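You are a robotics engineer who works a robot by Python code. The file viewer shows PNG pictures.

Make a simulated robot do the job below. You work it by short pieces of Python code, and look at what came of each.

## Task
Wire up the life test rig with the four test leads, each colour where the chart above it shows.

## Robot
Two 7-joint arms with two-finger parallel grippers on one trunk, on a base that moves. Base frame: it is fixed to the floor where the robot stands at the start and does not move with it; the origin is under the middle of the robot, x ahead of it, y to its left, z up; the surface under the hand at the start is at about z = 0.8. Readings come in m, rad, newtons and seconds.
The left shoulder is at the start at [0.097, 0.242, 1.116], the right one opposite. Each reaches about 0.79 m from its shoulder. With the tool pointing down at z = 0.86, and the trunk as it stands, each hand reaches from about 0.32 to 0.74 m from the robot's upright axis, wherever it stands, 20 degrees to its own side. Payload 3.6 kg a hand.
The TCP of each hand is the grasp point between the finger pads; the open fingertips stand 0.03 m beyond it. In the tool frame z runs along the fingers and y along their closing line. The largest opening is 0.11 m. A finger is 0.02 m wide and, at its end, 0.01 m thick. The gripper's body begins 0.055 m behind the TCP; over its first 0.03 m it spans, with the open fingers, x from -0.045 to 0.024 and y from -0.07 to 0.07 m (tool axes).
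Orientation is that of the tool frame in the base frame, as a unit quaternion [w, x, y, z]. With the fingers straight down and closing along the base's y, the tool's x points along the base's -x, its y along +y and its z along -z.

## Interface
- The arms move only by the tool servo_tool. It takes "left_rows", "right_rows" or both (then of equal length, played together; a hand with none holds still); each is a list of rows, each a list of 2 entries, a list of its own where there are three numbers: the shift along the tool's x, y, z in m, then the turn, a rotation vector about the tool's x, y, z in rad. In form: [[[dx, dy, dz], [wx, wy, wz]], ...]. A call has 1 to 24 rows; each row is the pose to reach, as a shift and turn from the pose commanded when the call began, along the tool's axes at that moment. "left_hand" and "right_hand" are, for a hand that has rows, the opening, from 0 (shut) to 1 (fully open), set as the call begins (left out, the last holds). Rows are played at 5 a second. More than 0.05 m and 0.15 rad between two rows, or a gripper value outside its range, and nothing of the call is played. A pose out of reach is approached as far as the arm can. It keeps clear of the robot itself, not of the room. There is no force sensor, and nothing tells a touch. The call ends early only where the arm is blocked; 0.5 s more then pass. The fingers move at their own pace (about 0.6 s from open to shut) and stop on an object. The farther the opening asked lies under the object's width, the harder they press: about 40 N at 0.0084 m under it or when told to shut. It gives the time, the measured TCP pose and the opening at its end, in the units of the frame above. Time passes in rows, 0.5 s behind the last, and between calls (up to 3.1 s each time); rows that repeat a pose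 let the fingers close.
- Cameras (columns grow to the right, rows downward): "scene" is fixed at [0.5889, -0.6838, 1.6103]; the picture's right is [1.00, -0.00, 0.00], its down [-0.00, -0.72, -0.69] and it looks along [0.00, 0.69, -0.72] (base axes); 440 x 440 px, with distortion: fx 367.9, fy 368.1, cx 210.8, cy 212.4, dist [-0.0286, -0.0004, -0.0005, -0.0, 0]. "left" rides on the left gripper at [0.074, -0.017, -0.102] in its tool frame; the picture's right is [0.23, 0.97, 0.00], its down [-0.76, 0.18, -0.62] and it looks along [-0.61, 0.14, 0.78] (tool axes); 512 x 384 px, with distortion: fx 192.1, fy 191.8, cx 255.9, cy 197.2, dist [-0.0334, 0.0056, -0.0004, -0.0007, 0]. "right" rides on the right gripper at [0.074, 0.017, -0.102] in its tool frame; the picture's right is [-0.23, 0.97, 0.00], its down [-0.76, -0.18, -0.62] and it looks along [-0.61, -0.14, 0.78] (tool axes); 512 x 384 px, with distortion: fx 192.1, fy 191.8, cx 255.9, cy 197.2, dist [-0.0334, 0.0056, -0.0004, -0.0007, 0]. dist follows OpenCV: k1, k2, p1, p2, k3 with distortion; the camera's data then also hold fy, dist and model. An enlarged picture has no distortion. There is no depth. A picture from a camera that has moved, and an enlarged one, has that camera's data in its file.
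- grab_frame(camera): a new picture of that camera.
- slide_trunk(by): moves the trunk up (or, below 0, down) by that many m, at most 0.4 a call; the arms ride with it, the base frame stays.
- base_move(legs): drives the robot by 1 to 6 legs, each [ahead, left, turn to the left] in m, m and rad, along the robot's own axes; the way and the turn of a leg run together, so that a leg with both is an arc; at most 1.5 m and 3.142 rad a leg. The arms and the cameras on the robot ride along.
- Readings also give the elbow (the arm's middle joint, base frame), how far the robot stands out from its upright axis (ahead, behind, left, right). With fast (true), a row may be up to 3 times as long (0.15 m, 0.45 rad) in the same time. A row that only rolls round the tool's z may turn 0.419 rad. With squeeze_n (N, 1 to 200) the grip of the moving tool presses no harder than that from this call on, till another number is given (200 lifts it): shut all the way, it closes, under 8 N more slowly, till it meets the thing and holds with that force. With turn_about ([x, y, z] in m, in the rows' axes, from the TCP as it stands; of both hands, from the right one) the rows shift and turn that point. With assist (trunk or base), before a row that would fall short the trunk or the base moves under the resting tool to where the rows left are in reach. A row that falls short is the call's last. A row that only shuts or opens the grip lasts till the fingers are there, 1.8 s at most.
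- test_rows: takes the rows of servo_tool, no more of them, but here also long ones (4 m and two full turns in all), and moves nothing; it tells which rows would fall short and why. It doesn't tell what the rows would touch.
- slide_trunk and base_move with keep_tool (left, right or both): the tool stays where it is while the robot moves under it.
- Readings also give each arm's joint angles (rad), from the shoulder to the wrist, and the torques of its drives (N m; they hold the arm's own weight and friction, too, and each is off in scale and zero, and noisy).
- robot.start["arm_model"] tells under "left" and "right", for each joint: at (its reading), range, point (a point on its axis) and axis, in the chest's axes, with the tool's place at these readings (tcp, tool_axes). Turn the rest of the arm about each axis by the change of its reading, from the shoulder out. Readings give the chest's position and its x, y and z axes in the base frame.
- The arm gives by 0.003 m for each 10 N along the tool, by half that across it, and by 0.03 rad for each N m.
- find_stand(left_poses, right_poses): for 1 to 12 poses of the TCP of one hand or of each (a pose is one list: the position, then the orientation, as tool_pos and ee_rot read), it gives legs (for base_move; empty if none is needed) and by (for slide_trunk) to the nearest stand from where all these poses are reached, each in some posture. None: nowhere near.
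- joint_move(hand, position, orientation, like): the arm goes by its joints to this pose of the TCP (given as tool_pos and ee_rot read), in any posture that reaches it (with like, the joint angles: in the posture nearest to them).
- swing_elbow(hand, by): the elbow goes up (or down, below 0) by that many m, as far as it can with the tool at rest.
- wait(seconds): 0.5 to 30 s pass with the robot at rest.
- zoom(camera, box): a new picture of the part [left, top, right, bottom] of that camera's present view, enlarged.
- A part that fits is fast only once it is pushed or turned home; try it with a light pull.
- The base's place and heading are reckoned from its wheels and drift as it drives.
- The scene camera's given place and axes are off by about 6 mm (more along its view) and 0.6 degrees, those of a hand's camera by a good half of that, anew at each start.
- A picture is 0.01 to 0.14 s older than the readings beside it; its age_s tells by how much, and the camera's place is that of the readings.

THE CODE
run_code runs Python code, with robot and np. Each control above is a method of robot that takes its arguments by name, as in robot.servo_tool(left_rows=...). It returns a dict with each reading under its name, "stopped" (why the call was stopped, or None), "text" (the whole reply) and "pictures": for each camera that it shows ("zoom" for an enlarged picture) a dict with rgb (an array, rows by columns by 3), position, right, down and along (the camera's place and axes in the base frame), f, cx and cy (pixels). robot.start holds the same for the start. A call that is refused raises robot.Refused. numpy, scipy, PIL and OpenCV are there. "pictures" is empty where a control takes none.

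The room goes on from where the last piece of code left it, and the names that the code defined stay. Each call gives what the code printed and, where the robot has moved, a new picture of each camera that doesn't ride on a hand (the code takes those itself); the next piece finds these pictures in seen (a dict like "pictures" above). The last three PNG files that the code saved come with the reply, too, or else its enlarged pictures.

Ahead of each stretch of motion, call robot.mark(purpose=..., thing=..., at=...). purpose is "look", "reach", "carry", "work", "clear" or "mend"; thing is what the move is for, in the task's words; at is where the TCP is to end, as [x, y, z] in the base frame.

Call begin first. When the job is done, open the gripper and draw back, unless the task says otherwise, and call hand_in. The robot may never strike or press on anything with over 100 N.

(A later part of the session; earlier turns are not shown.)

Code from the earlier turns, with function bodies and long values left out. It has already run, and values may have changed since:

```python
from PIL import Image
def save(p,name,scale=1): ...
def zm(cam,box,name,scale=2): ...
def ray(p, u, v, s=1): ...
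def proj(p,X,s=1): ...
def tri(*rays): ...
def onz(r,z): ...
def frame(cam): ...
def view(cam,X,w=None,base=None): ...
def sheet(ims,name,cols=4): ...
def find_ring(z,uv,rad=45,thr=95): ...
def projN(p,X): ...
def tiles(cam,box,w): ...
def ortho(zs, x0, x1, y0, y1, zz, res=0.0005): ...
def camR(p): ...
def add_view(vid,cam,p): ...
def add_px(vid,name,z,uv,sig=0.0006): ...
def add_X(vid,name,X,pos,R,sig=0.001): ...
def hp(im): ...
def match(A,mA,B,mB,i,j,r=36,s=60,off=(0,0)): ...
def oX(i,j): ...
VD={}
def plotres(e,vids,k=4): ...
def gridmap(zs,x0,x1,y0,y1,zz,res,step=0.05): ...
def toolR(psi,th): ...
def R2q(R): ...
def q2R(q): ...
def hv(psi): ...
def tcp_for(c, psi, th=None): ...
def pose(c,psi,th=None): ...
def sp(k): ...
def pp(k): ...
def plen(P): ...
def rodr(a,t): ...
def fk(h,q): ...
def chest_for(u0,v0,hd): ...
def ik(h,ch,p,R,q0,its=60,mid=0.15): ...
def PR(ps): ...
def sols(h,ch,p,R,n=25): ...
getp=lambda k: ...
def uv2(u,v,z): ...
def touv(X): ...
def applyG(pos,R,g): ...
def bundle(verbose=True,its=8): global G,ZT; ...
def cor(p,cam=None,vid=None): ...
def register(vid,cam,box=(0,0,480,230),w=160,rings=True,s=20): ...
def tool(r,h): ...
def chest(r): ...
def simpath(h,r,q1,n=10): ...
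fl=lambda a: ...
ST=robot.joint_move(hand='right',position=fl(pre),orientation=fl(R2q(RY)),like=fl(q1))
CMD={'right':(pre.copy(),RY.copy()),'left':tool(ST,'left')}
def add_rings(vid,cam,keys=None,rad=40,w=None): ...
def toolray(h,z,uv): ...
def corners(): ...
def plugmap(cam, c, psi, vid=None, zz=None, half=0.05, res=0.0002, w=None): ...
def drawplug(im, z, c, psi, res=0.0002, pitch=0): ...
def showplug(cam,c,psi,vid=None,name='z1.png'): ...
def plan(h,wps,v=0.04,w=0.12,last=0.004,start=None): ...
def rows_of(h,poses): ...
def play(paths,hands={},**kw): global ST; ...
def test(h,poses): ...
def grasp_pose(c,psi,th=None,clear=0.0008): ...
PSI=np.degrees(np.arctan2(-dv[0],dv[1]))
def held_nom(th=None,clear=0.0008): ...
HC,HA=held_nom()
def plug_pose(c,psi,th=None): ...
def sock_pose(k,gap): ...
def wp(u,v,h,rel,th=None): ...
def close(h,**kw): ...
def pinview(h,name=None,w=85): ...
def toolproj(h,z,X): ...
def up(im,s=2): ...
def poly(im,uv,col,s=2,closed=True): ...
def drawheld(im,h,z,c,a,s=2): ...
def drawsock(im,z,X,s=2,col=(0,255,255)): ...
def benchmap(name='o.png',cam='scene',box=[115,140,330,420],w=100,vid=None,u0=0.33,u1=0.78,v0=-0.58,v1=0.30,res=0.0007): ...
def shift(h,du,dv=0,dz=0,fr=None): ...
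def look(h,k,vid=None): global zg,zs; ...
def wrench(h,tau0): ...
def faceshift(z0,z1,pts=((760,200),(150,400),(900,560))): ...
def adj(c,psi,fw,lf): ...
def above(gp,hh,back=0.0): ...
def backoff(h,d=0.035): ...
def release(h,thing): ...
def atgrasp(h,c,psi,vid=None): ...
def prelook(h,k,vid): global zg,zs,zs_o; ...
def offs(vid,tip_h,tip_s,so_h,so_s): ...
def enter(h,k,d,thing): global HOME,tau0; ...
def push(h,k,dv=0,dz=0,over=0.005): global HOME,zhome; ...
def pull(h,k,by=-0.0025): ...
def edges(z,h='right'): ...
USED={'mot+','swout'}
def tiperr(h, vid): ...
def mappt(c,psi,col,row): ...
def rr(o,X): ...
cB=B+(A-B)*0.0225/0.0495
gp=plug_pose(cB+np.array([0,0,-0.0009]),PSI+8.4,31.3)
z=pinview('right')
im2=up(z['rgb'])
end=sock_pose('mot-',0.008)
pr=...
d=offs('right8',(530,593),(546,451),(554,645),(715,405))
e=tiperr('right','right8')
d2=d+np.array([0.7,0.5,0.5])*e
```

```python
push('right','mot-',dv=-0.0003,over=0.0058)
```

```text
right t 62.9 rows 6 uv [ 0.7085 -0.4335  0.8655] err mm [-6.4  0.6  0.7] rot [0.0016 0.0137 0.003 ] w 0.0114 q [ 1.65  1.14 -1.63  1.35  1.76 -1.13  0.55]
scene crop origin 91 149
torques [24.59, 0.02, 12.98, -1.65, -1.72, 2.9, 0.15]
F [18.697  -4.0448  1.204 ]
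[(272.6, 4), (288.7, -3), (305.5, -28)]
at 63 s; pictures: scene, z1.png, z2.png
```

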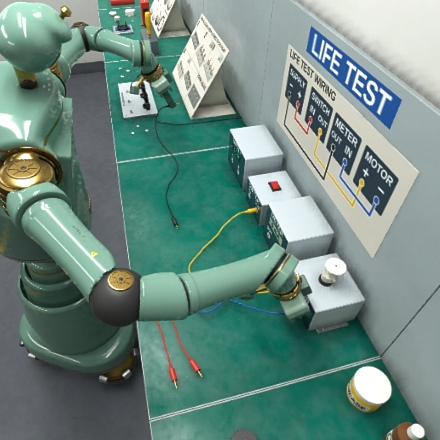

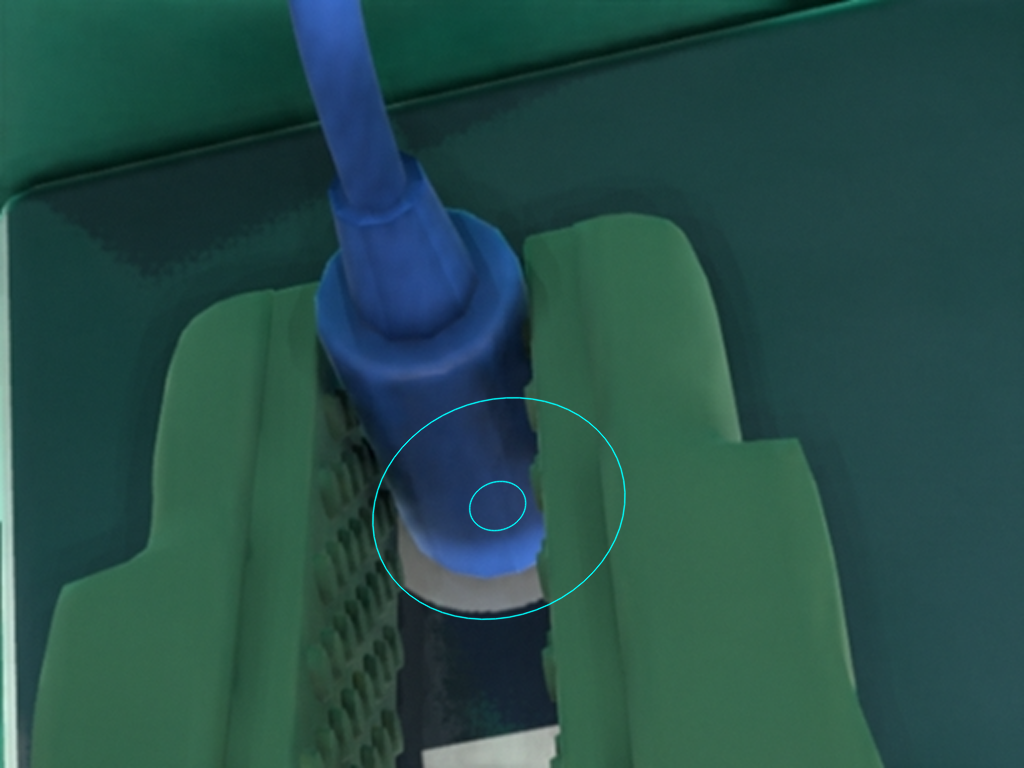

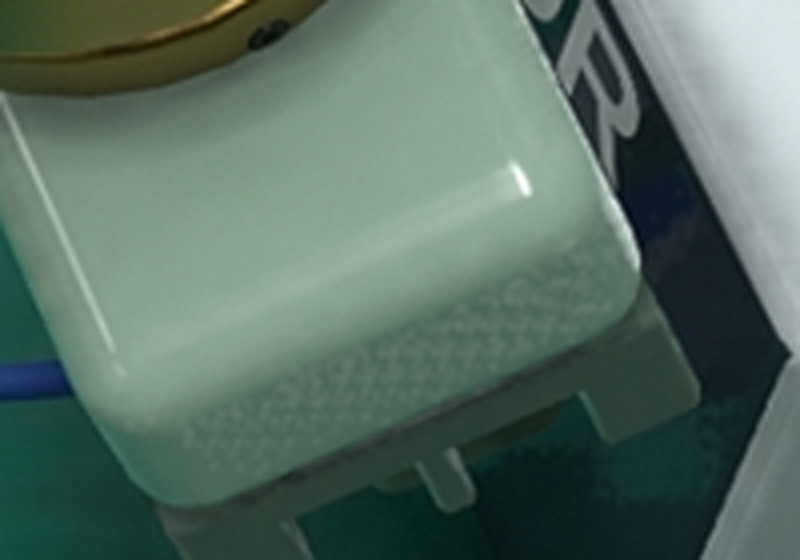

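```python
pull('right','mot-',-0.002); USED.add('mot-')
benchmap(v0=-0.58,v1=0.35,box=[115,130,330,420])
```

```text
right t 63.5 rows 2 uv [ 0.7081 -0.4333  0.8651] err mm [1.  0.8 0.3] rot [-0.0008 -0.0003 -0.0033] w 0.0114 q [ 1.64  1.16 -1.62  1.38  1.74 -1.12  0.57]
scene crop origin 91 149
torques [17.94, 3.34, 9.02, 0.79, 0.06, 0.35, 0.12]
F [-2.9495  0.7901  2.2565]
[(271.9, 3), (288.5, -6), (306.8, -29)]
at 63 s; pictures: scene, z1.png, z2.png, o.png
```

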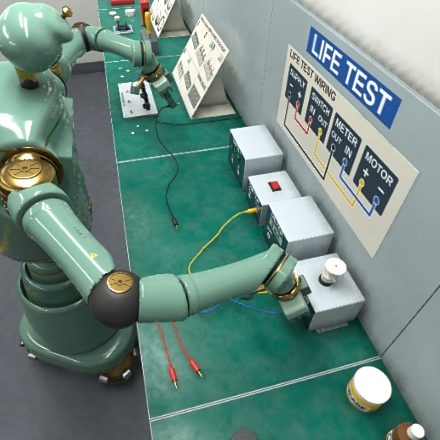

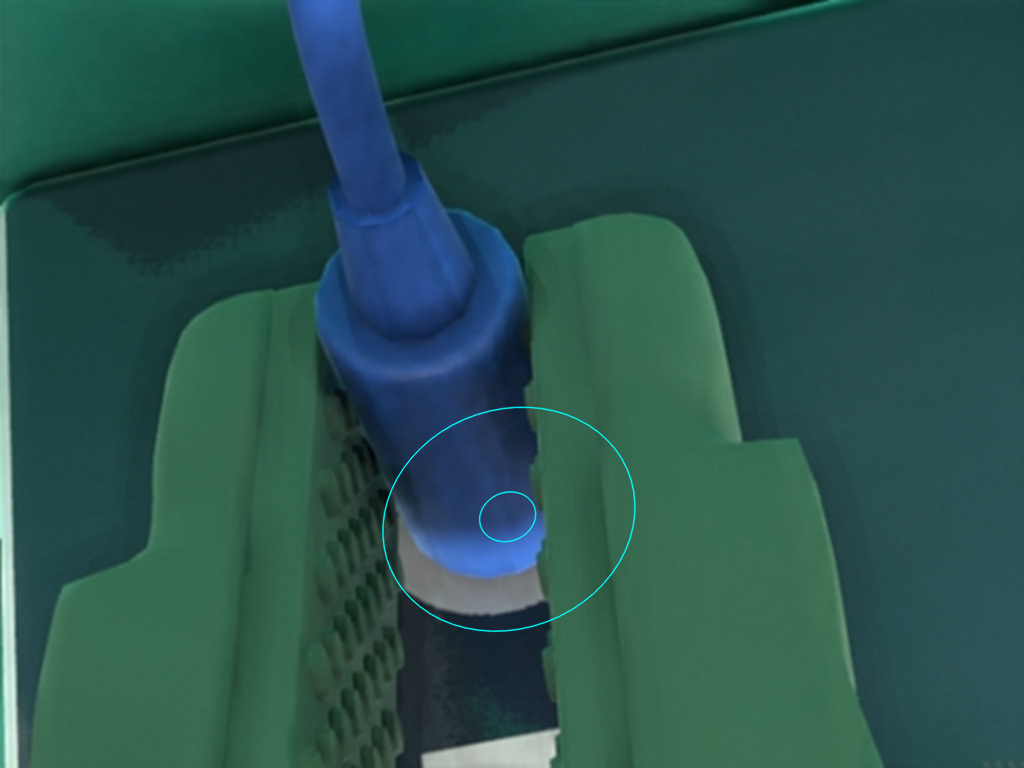

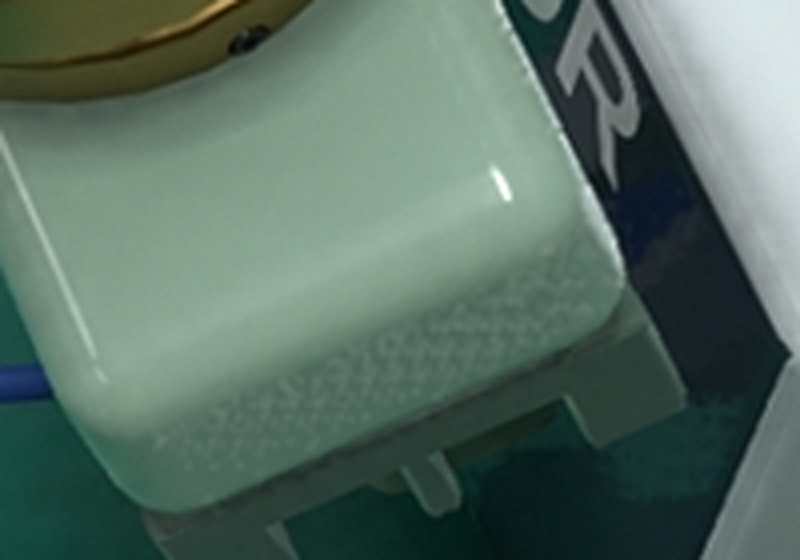

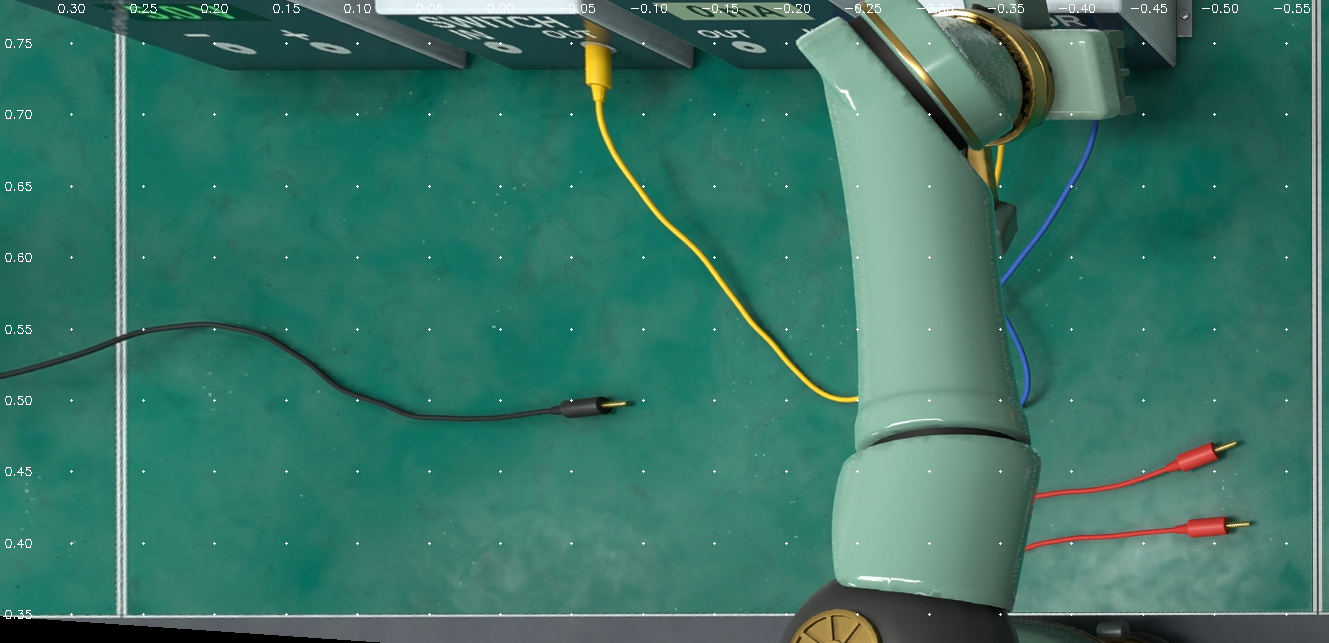

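```python
end=sock_pose('sup-',0.008)
pl=plan('left',[wp(0.635,0.24,0.115,-4),wp(0.668,0.15,0.054,0),end],v=0.035); test('left',pl)
pr=plan('right',[backoff('right'),wp(0.615,-0.39,0.19,-5)],v=0.03); test('right',pr); print(len(pl),len(pr))
release('right','blue test lead')
robot.mark(purpose='carry',thing='black test lead',at=fl(end[0]))
play({'left':pl,'right':pr}); prelook('left','sup-','left4')
```

```text
every row is in reach
every row is in reach
12 9
right t 64.2 rows 1 uv [ 0.7072 -0.4362  0.866 ] err mm [ 0.1 -2.1  1.2] rot [ 0.0012 -0.0005 -0.0029] w 0.0306 q [ 1.64  1.17 -1.62  1.38  1.74 -1.12  0.58]
left t 67.6 rows 12 uv [0.6832 0.1453 0.8657] err mm [-0.1  0.8  0.8] rot [ 0.0016  0.0034 -0.0028] w 0.0115 q [ 1.6   0.47 -1.58  1.7   1.47 -1.64  1.78]
right t 67.6 rows 12 uv [ 0.6029 -0.3875  1.0149] err mm [-0.1  1.5  0.3] rot [-0.0031  0.0019  0.0031] w 0.0306 q [ 1.92  1.44 -1.48  1.95  1.94 -1.7   1.12]
left4 marks 7 rings []
{'sup+': (np.float64(2.1), array([38.6, 47.8])), 'swin': (np.float64(5.9), array([35.9, 60.5]))}
VD [-0.0002 -0.     -0.0005  0.0003  0.0001 -0.0001] ZT 0.7996431131431027
torques [17.66, -0.42, 6.75, 1.52, -0.29, 0.3, -0.12]
at 68 s; pictures: scene, z1.png, z2.png
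```

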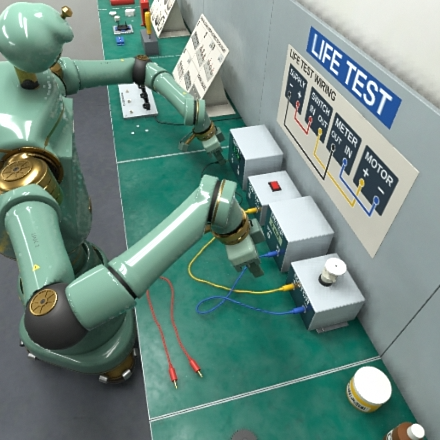

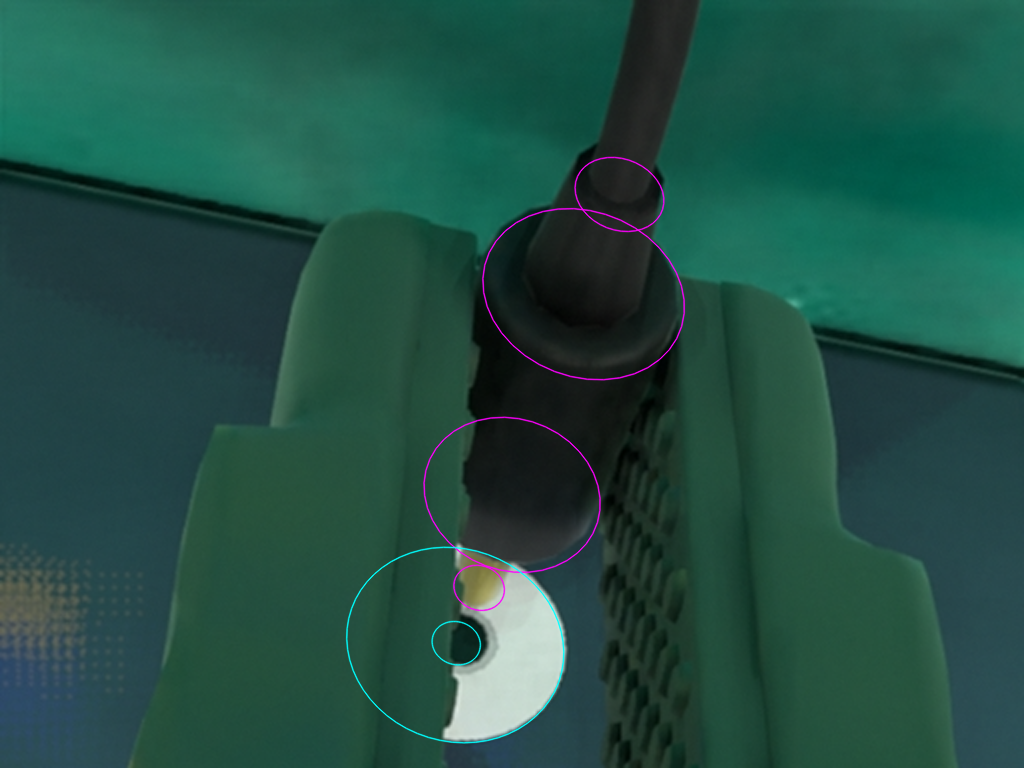

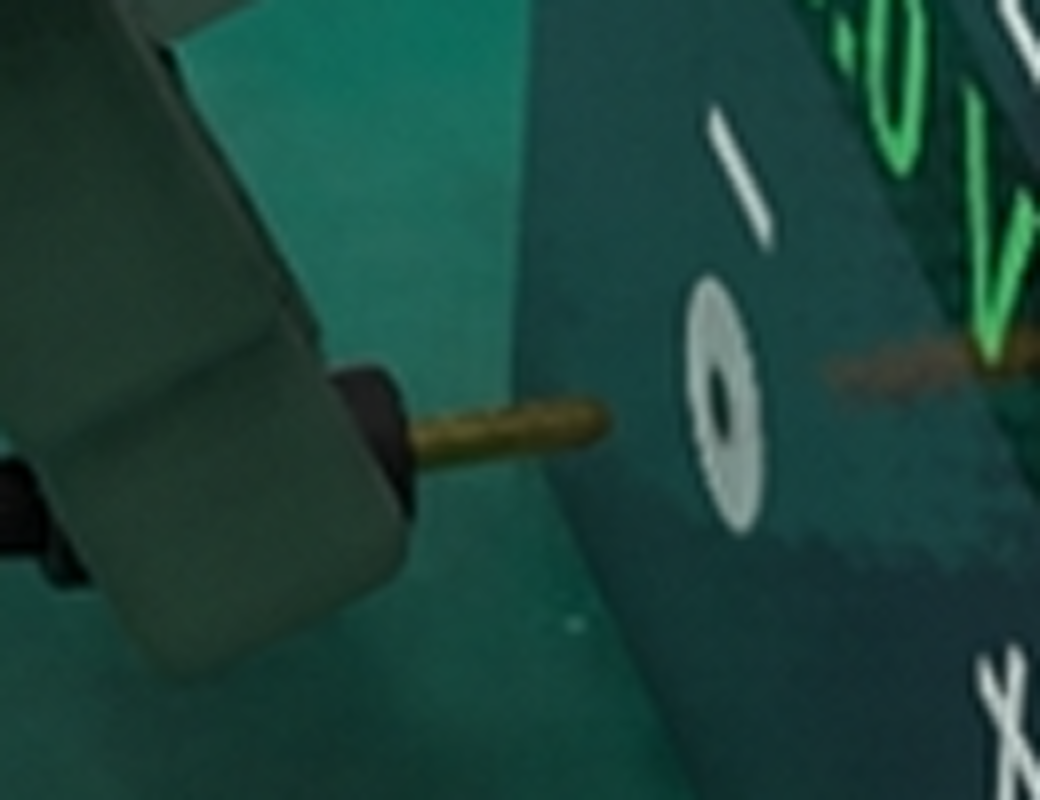

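```python
d=offs('left4',(479,582),(586,421),(458,641),(723,406)); e=tiperr('left','left4'); print('tip err',e*1000)
d2=d+np.array([0.7,0.5,0.5])*e; print(d2*1000)
assert abs(d2[1:]).max()<0.002
enter('left','sup-',d2,'black test lead')
```

```text
tip [0.7222 0.1448 0.8396] [0. 0.] sock [0.7324 0.1447 0.8394] [0.0002 0.0002] sock-tip mm [10.1939 -0.1042 -0.1952]
tip err [-0.0493  0.3309  0.3126]
[10.1594  0.0613 -0.0389]
left t 68.7 rows 4 uv [0.6922 0.1456 0.865 ] err mm [-2.4  1.1  0.2] rot [ 0.0016  0.0034 -0.0028] w 0.0115 q [ 1.6   0.45 -1.57  1.65  1.47 -1.62  1.74]
scene crop origin 89 150
torques [17.87, -0.59, 7.19, 0.78, -0.35, 0.35, -0.22]
F [ 1.0442 -0.3726 -0.2131]
at 69 s; pictures: scene, z1.png, z2.png
```

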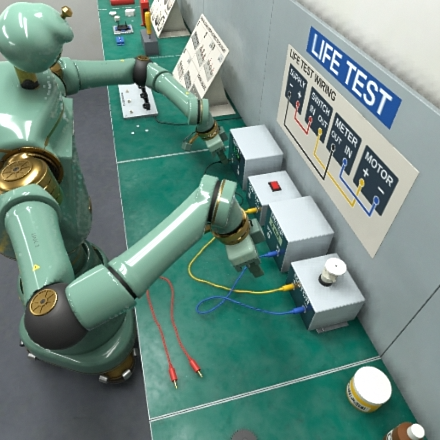

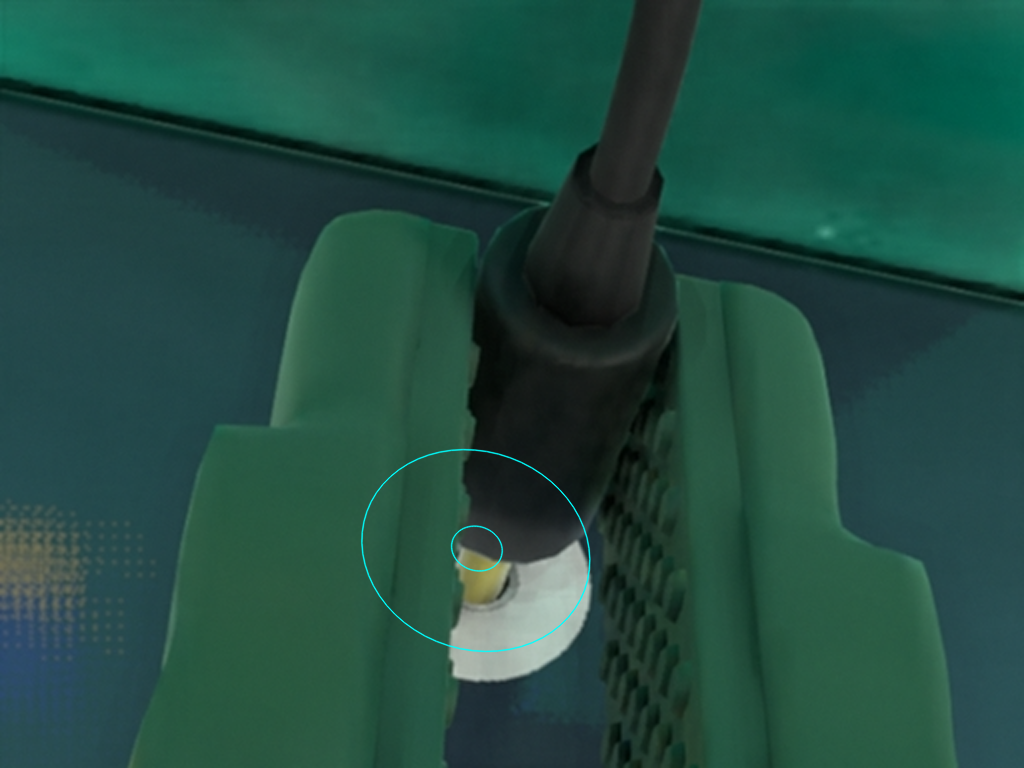

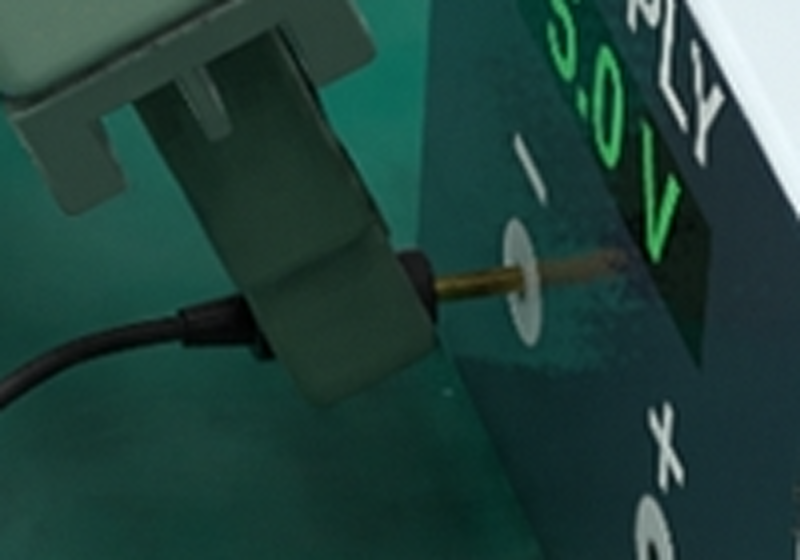

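```python
push('left','sup-',dv=-0.0002,over=0.0056)
```

```text
left t 70.1 rows 6 uv [0.7076 0.146  0.8655] err mm [-6.   1.6  0.7] rot [ 0.0025  0.0136 -0.0008] w 0.0115 q [ 1.6   0.42 -1.55  1.56  1.48 -1.6   1.67]
scene crop origin 89 150
torques [21.97, -0.4, 9.46, -1.16, -2.55, 0.52, -0.29]
F [13.3048 -2.5475  1.0933]
[(280.5, 9), (298.3, -25)]
at 70 s; pictures: scene, z1.png, z2.png
```

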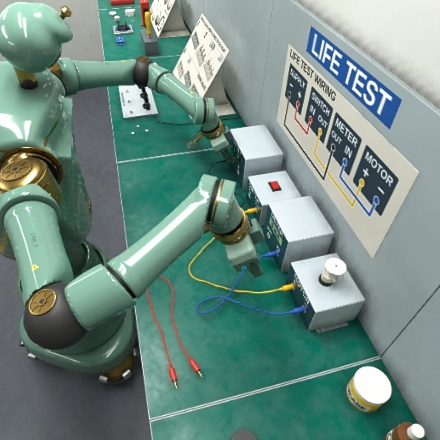

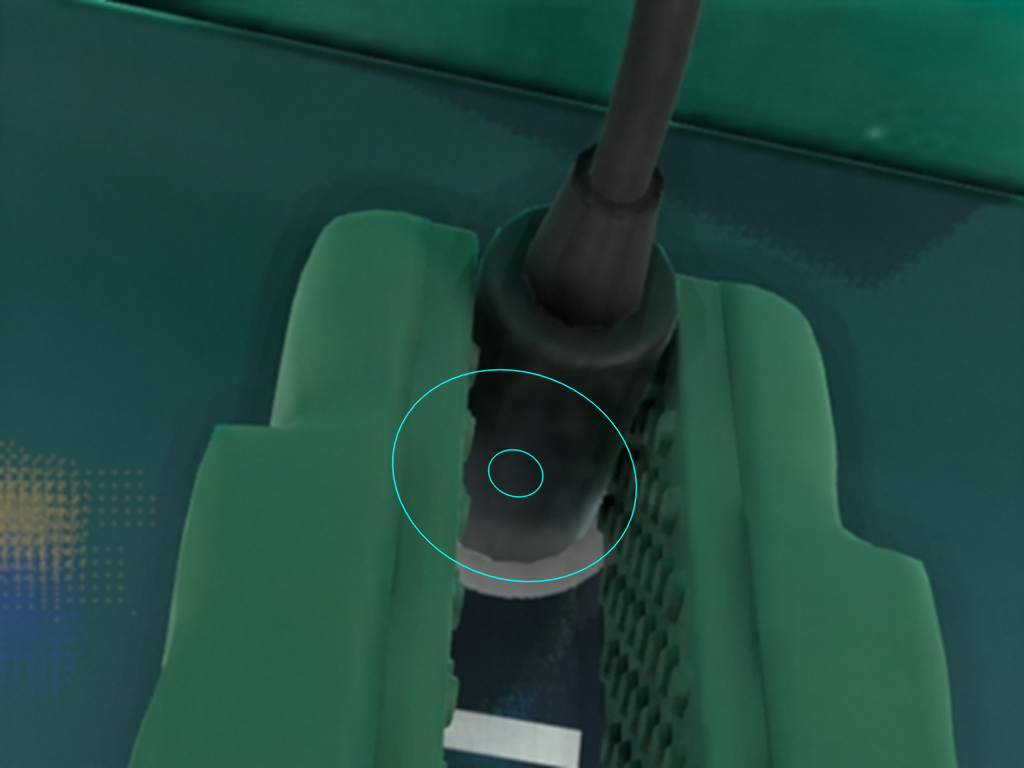

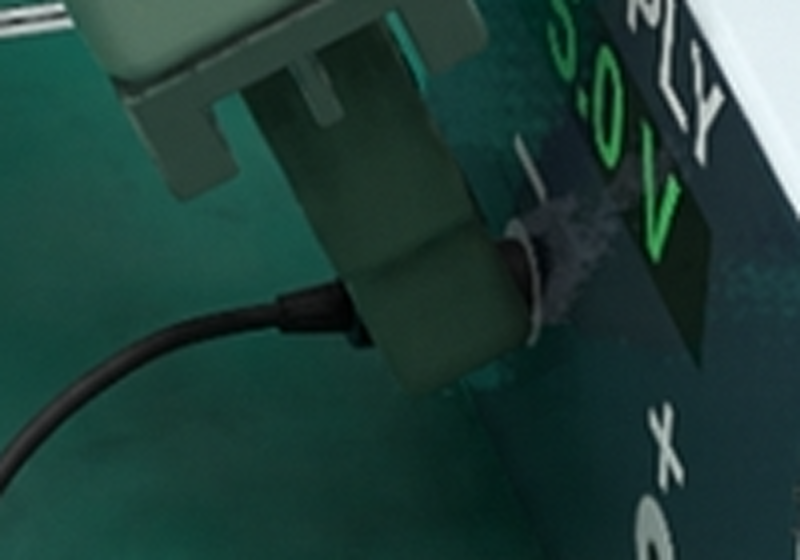

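```python
pull('left','sup-',-0.002); USED.add('sup-')
benchmap(v0=-0.58,v1=0.35,box=[115,130,330,420]); save(frame('right'),'R.png',2)
```

```text
left t 70.9 rows 2 uv [0.7073 0.1459 0.8651] err mm [1.3 1.6 0.3] rot [ 0.0014  0.0014 -0.0029] w 0.0115 q [ 1.59  0.43 -1.56  1.58  1.46 -1.6   1.69]
scene crop origin 89 150
torques [16.87, -0.97, 6.76, 2.75, 0.22, 0.48, -0.15]
F [-3.191  -0.6548  0.9423]
[(280.5, 9), (299.3, -26)]
at 71 s; pictures: scene, z2.png, o.png, R.png
```

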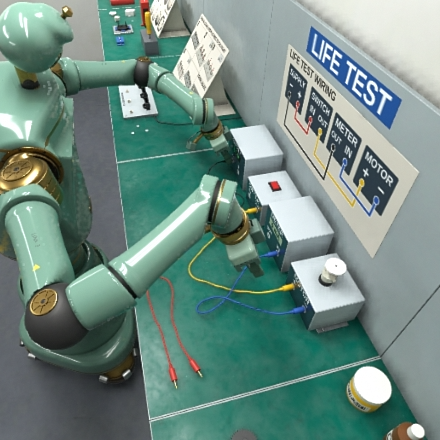

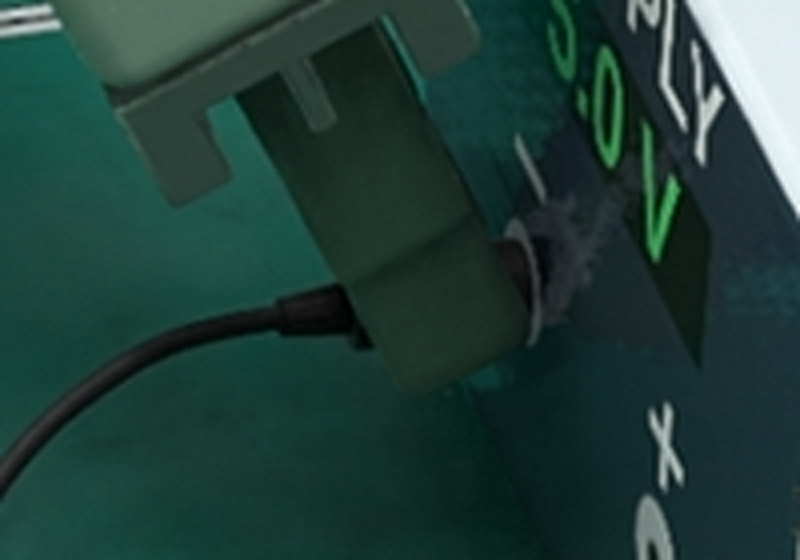

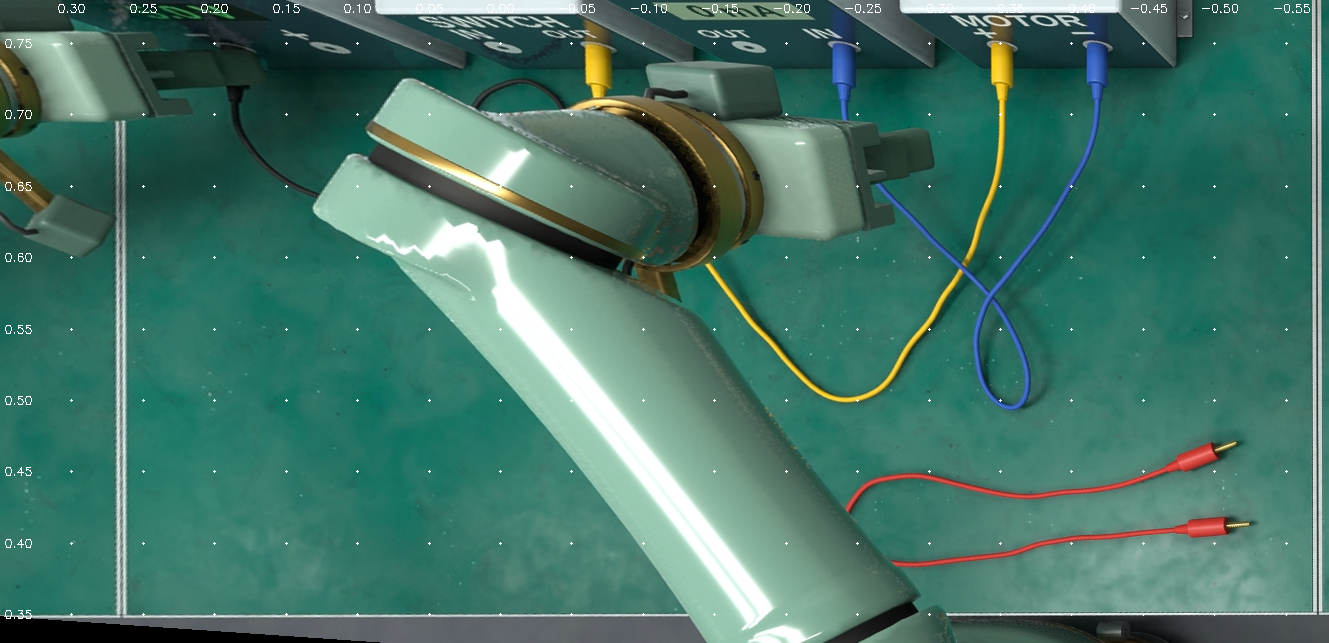

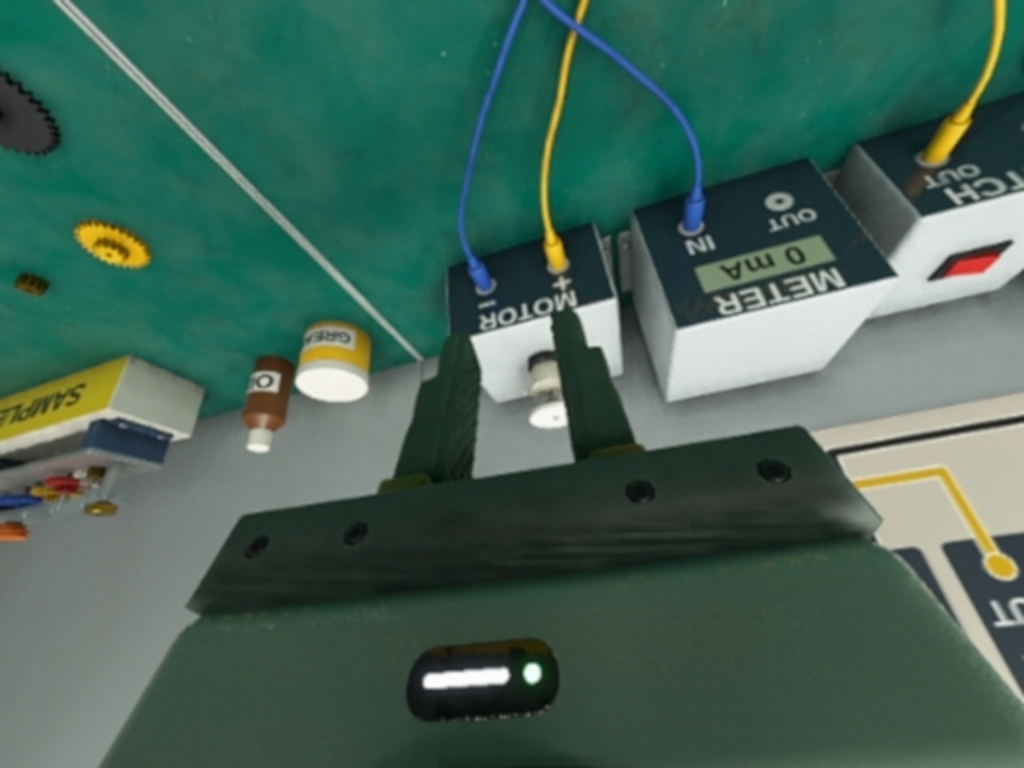

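```python
park=(uv2(0.49,0.33,1.07),toolR(PSI-22,6))
pl=plan('left',[backoff('left'),wp(0.62,0.20,0.16,-8,18),park],v=0.04); test('left',pl)
release('left','black test lead')
robot.mark(purpose='clear',thing='black test lead',at=fl(park[0]))
play({'left':pl})
register('left5','left',s=30); bundle(0); print(VD['left5'])
save(frame('left'),'L.png',2); benchmap(cam='left',box=[0,0,420,230],w=128,vid='left5',v0=-0.3,v1=0.3,res=0.0005)
```

```text
every row is in reach
left t 71.8 rows 1 uv [0.7055 0.1447 0.8652] err mm [-0.6  0.3  0.4] rot [ 0.0014  0.0014 -0.0029] w 0.0304 q [ 1.6   0.44 -1.56  1.59  1.47 -1.61  1.7 ]
left t 74.9 rows 13 uv [0.4887 0.3304 1.0712] err mm [-1.3  0.4  1.2] rot [-0.0039  0.0038 -0.0002] w 0.0304 q [ 2.18  1.2  -1.47  2.24  2.69 -2.19  1.48]
left5 marks 62 rings ['sup+', 'mout']
[ 0.0003 -0.      0.0001 -0.0005  0.0004 -0.0007]
at 75 s; pictures: scene, L.png, o.png
```

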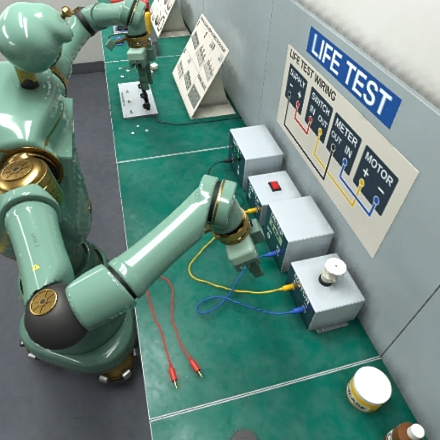

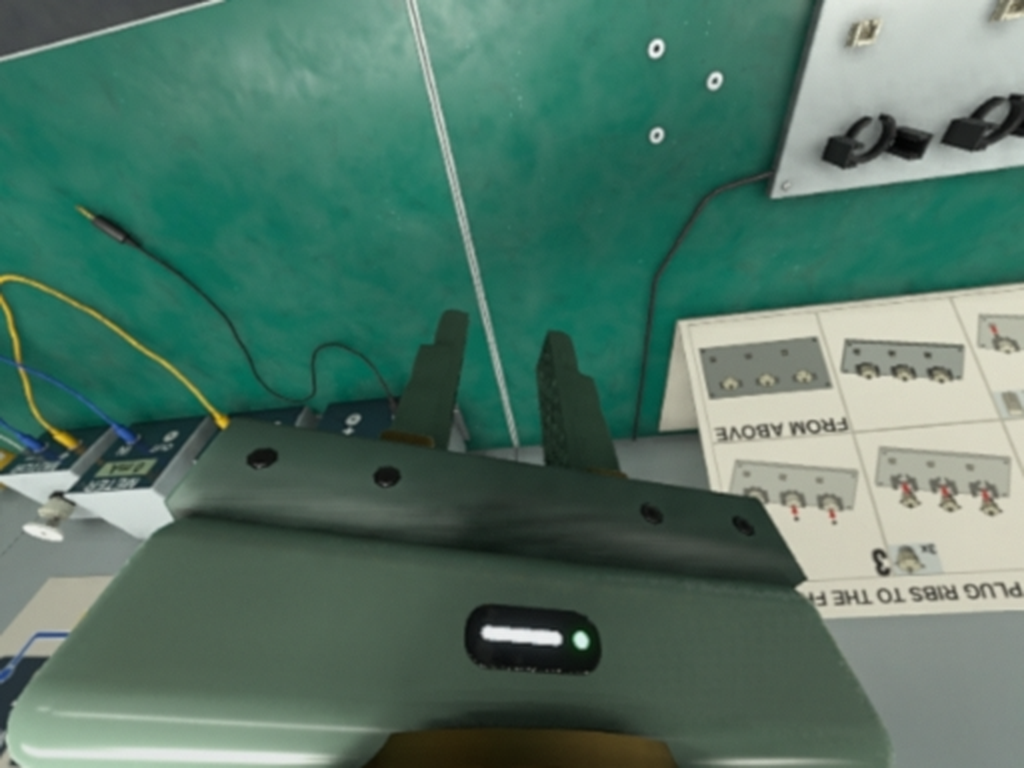

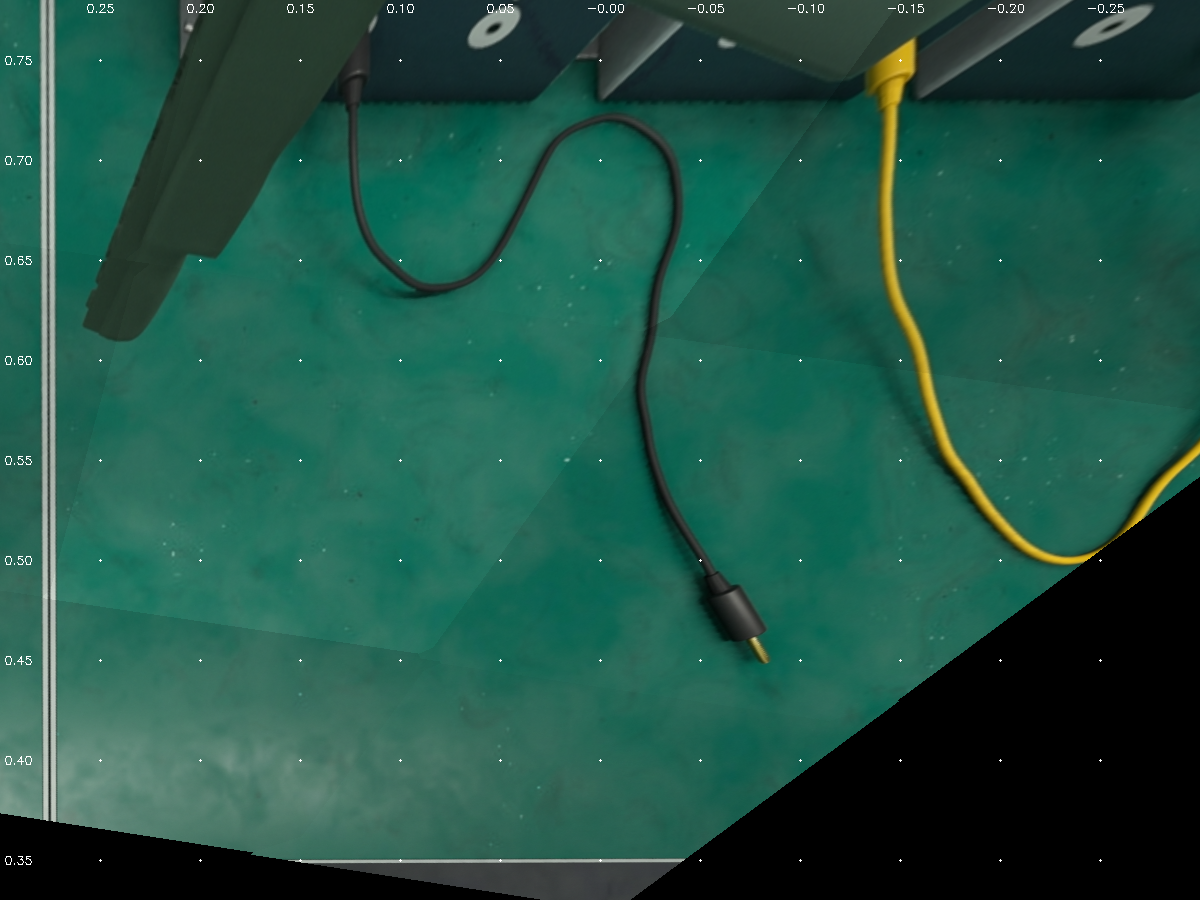

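```python
psiK=PSI-148; cK2=uv2(0.474,-0.068,0); showplug('left',cK2,psiK,'left5')
gp=grasp_pose(cK2,psiK); c=chest(ST)
def follow(h,q,poses,lab=''):
    for p,R in poses:
        q,err,mg,el=ik(h,c,p,R,q); print(lab,touv(p).round(2),q.round(2),round(err,4),round(mg,2),touv(el).round(2))
    return q
pre=above(gp,0.16)
for mg,q,el in sols('right',c,*pre,n=30): print(round(mg,2),q.round(2),touv(el).round(2))
q1,err,mg,el=ik('right',c,*pre,[1.8,0.5,-1.9,2.0,-2.3,1.9,0.3]); print(q1,err)
follow('right',q1,[gp,wp(0.49,-0.09,0.06,-130),wp(0.53,-0.14,0.1,-90),wp(0.59,-0.18,0.1,-45),sock_pose('mout',0.008),sock_pose('mout',-0.02)]);
simpath('right',ST,q1)
```

```text
0.6 [ 1.98  0.44 -1.65  1.88 -1.88  2.26  0.09] [ 0.48 -0.3   1.17]
0.0 [ 2.18  0.41 -1.88  1.88  2.86 -2.   -1.68] [ 0.47 -0.29  1.22]
[ 2.0151  0.4395 -1.6868  1.8833 -1.8295  2.2162  0.1022] 5.68166973993057e-10
 [ 0.48 -0.06  0.83] [ 1.7   0.41 -1.83  1.82 -2.02  1.94  0.22] 0.0 0.69 [ 0.49 -0.29  1.08]
 [ 0.5  -0.08  0.88] [ 1.89  0.41 -1.89  1.89 -2.    2.02 -0.11] 0.0 0.63 [ 0.49 -0.29  1.14]
 [ 0.53 -0.13  0.92] [ 2.14  0.47 -2.04  2.03 -2.09  1.96 -0.74] 0.0 0.48 [ 0.47 -0.31  1.21]
 [ 0.58 -0.17  0.92] [ 2.16  0.69 -2.08  2.14 -2.37  1.76 -1.45] 0.0 0.37 [ 0.44 -0.37  1.2 ]
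 [ 0.68 -0.2   0.86] [ 1.96  0.81 -2.07  1.81 -2.28  1.14 -2.28] 0.0 0.5 [ 0.43 -0.4   1.14]
 [ 0.71 -0.2   0.86] [ 1.94  0.76 -2.05  1.68 -2.2   1.11 -2.36] 0.0 0.52 [ 0.44 -0.39  1.14]
0.0 tip [ 0.615 -0.39   0.989] cam [ 0.493 -0.38   1.078] z [ 0.42 -0.04 -0.91]
0.1 tip [ 0.699 -0.349  1.035] cam [ 0.552 -0.352  1.074] z [ 0.72  0.   -0.7 ]
0.2 tip [ 0.755 -0.282  1.1  ] cam [ 0.609 -0.317  1.086] z [ 0.91  0.15 -0.4 ]
0.3 tip [ 0.768 -0.189  1.165] cam [ 0.652 -0.268  1.109] z [ 0.91  0.41 -0.1 ]
0.4 tip [ 0.731 -0.087  1.204] cam [ 0.672 -0.206  1.133] z [0.7  0.71 0.08]
0.5 tip [0.658 0.001 1.201] cam [ 0.669 -0.14   1.147] z [0.35 0.93 0.08]
0.6 tip [0.574 0.052 1.156] cam [ 0.648 -0.079  1.144] z [-0.04  0.99 -0.11]
0.7 tip [0.505 0.057 1.087] cam [ 0.619 -0.035  1.124] z [-0.34  0.84 -0.41]
0.8 tip [0.468 0.025 1.02 ] cam [ 0.595 -0.011  1.094] z [-0.48  0.53 -0.7 ]
0.9 tip [ 0.462 -0.025  0.977] cam [ 0.582 -0.003  1.068] z [-0.47  0.14 -0.87]
1.0 tip [ 0.473 -0.068  0.964] cam [ 0.578 -0.003  1.052] z [-0.36 -0.22 -0.91]
at 75 s; pictures: z1.png
```

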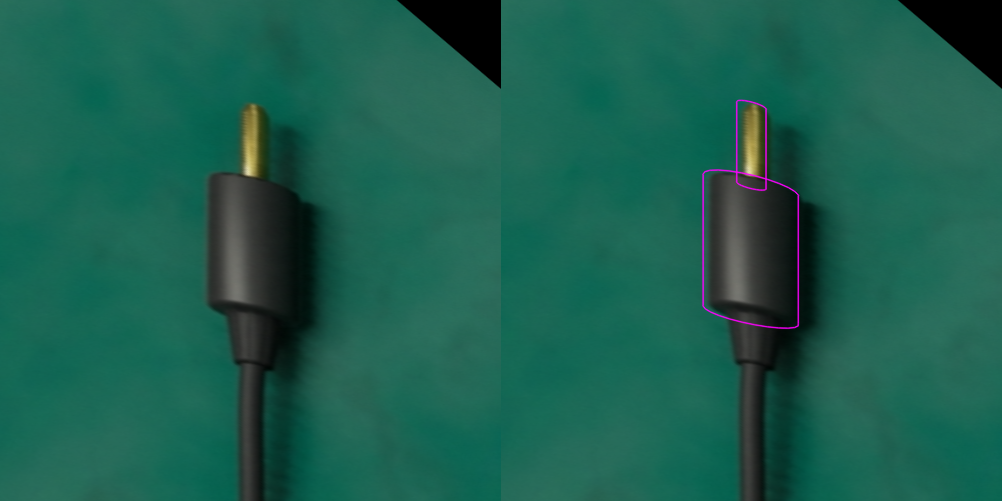

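```python
psiK=PSI-148.8; cK2=adj(cK2,psiK,0.0003,-0.0007); gp=grasp_pose(cK2,psiK,clear=0.0004); pre=above(gp,0.10)
q1,err,mg,el=ik('right',c,*pre,[1.9,0.44,-1.7,1.88,-1.9,2.15,0.15]); print(q1,err); simpath('right',ST,q1,5)
robot.mark(purpose='reach',thing='black test lead',at=fl(gp[0]))
ST=robot.joint_move(hand='right',position=fl(pre[0]),orientation=fl(R2q(pre[1])),like=fl(q1)); print(ST['text'])
CMD['right']=pre; p,R=tool(ST,'right'); print('err',touv(p-pre[0])*1000)
register('right9','right',s=30); bundle(0); print(VD['right9'])
showplug('right',cK2,psiK,'right9');
```

```text
[ 1.8713  0.4408 -1.714   1.8953 -1.9214  2.1273  0.1751] 5.951450438043684e-09
0.0 tip [ 0.615 -0.39   0.989] cam [ 0.493 -0.38   1.078] z [ 0.42 -0.04 -0.91]
0.2 tip [ 0.755 -0.286  1.082] cam [ 0.608 -0.319  1.072] z [ 0.9   0.13 -0.43]
0.4 tip [ 0.739 -0.09   1.167] cam [ 0.673 -0.21   1.102] z [0.73 0.69 0.03]
0.6 tip [0.584 0.052 1.111] cam [ 0.652 -0.083  1.098] z [-0.    0.99 -0.14]
0.8 tip [0.47  0.026 0.97 ] cam [ 0.598 -0.014  1.041] z [-0.48  0.53 -0.7 ]
1.0 tip [ 0.473 -0.068  0.904] cam [ 0.578 -0.004  0.992] z [-0.36 -0.22 -0.91]
t: 79.8
left_tool_pos: [0.3914, 0.4408, 1.0702]
left_ee_rot: [0.051, 0.068, 0.996, -0.006]
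left_width: 0.0304
left_joint angles: [2.185, 1.199, -1.466, 2.241, 2.698, -2.197, 1.482]
left_joint torques: [9.13, -3.53, 4.92, -1.43, -0.01, 0.43, -0.19]
left_elbow: [0.172, 0.6322, 1.1713]
right_tool_pos: [0.4838, 0.0594, 0.9316]
right_ee_rot: [0.085, 0.901, 0.376, -0.199]
right_width: 0.0306
right_joint angles: [1.897, 0.445, -1.73, 1.908, -1.894, 2.108, 0.19]
right_joint torques: [20.62, 0.31, 8.74, 0.26, 0.6, 0.43, 0.0]
right_elbow: [0.5459, -0.1717, 1.1444]
trunk travel left (down, up): [-0.233, 0.53]
robot x, y, heading: [0.0825, 0.0702, 0.25]
stands out: [0.516, 0.3, 0.588, 0.41]
chest position: [0.1595, 0.0904, 1.1185]
chest axes: [[0.946, 0.2416, -0.2161], [-0.2475, 0.9689, -0.0002], [0.2093, 0.0537, 0.9764]]
err [-0.011   0.3988  0.8645]
right9 marks 16 rings []
[ 0.0002 -0.0001 -0.0003  0.0006  0.0009 -0.0001]
at 80 s; pictures: scene, z1.png
```

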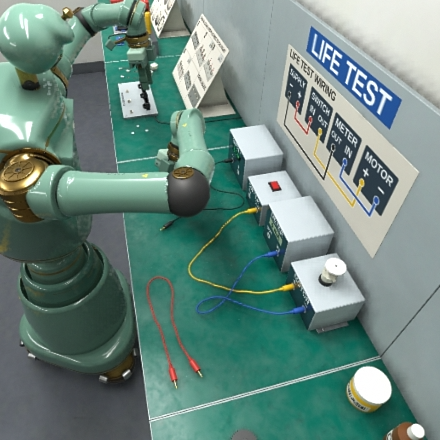

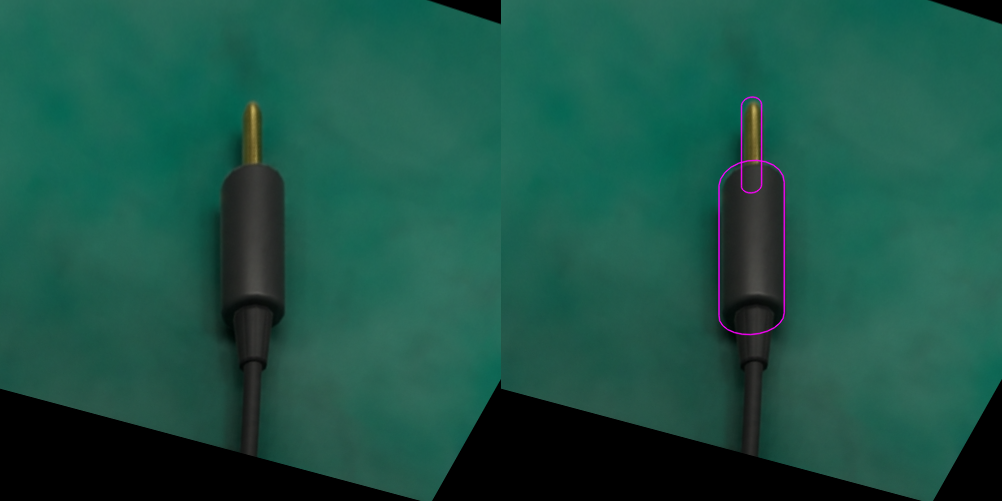

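```python
cK2=adj(cK2,psiK,0,-0.0003); gp=grasp_pose(cK2,psiK,clear=0.0003)
pr=plan('right',[gp],v=0.035); test('right',pr); play({'right':pr}); atgrasp('right',cK2,psiK)
```

```text
every row is in reach
right t 81.4 rows 6 uv [ 0.4844 -0.0595  0.8303] err mm [ 0.9  1.6 -0.3] rot [-0.0016  0.0022 -0.0014] w 0.0306 q [ 1.7   0.41 -1.83  1.83 -2.01  1.94  0.24]
at 81 s; pictures: scene, z1.png
```

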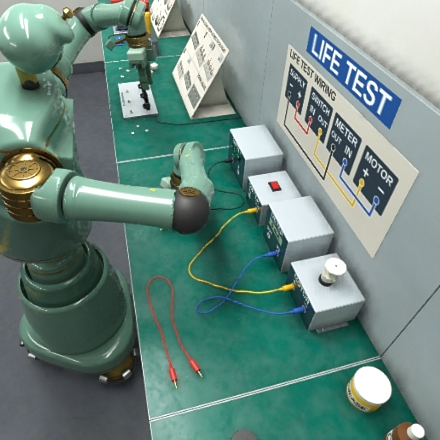

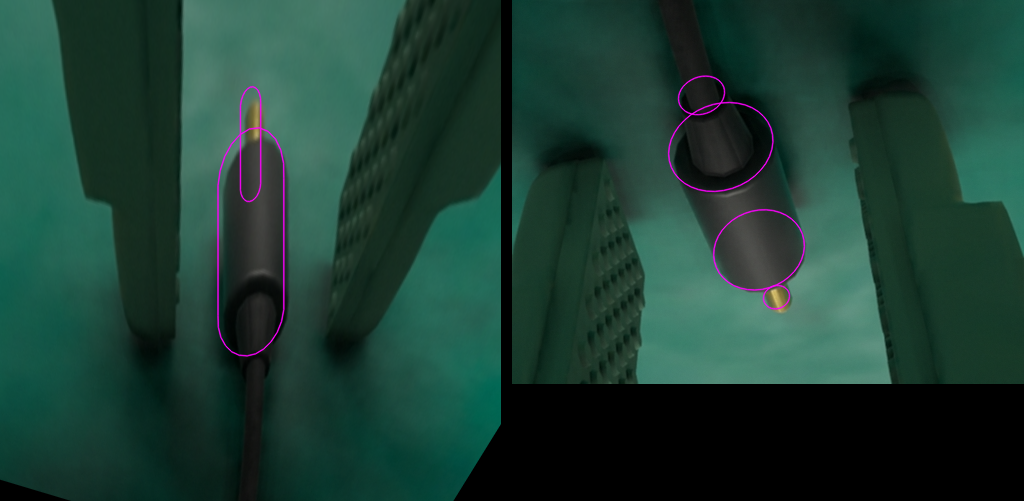

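```python
p,R=CMD['right']; play({'right':[(p+0.0012*hv(psiK)+np.array([0,0,0.0003]),R)]},{'right':0.0})
z=pinview('right'); im2=up(z['rgb']); drawheld(im2,'right',z,HC,HA); Image.fromarray(im2).save('z3.png')
end=sock_pose('mout',0.008)
pr=plan('right',[wp(0.474,-0.08,0.045,-138),wp(0.505,-0.19,0.105,-85),wp(0.595,-0.225,0.10,-28),wp(0.668,-0.201,0.052,-2),end],v=0.038,w=0.135); test('right',pr); print(len(pr))
robot.mark(purpose='carry',thing='black test lead',at=fl(end[0]))
play({'right':pr}); prelook('right','mout','right10')
```

```text
right t 82.2 rows 1 uv [ 0.4829 -0.061   0.8325] err mm [0.4 0.7 1.6] rot [-0.0012  0.0027  0.0012] w 0.011 q [ 1.71  0.41 -1.83  1.84 -2.01  1.94  0.24]
every row is in reach
23
right t 87.4 rows 23 uv [ 0.6838 -0.2007  0.8639] err mm [-0.3 -0.5 -1.1] rot [-0.0016  0.0038  0.0026] w 0.0111 q [ 2.06  0.78 -2.2   1.82 -2.21  1.06 -2.23]
right10 marks 9 rings []
{'swin': (np.float64(4.9), array([37.1, 59.9]))}
VD [-0.      0.0002 -0.0007 -0.0001  0.0003 -0.0002] ZT 0.7997522231926592
torques [20.94, -1.05, 8.42, -0.58, -0.48, -0.16, 0.12]
at 87 s; pictures: scene, z3.png, z1.png, z2.png
```

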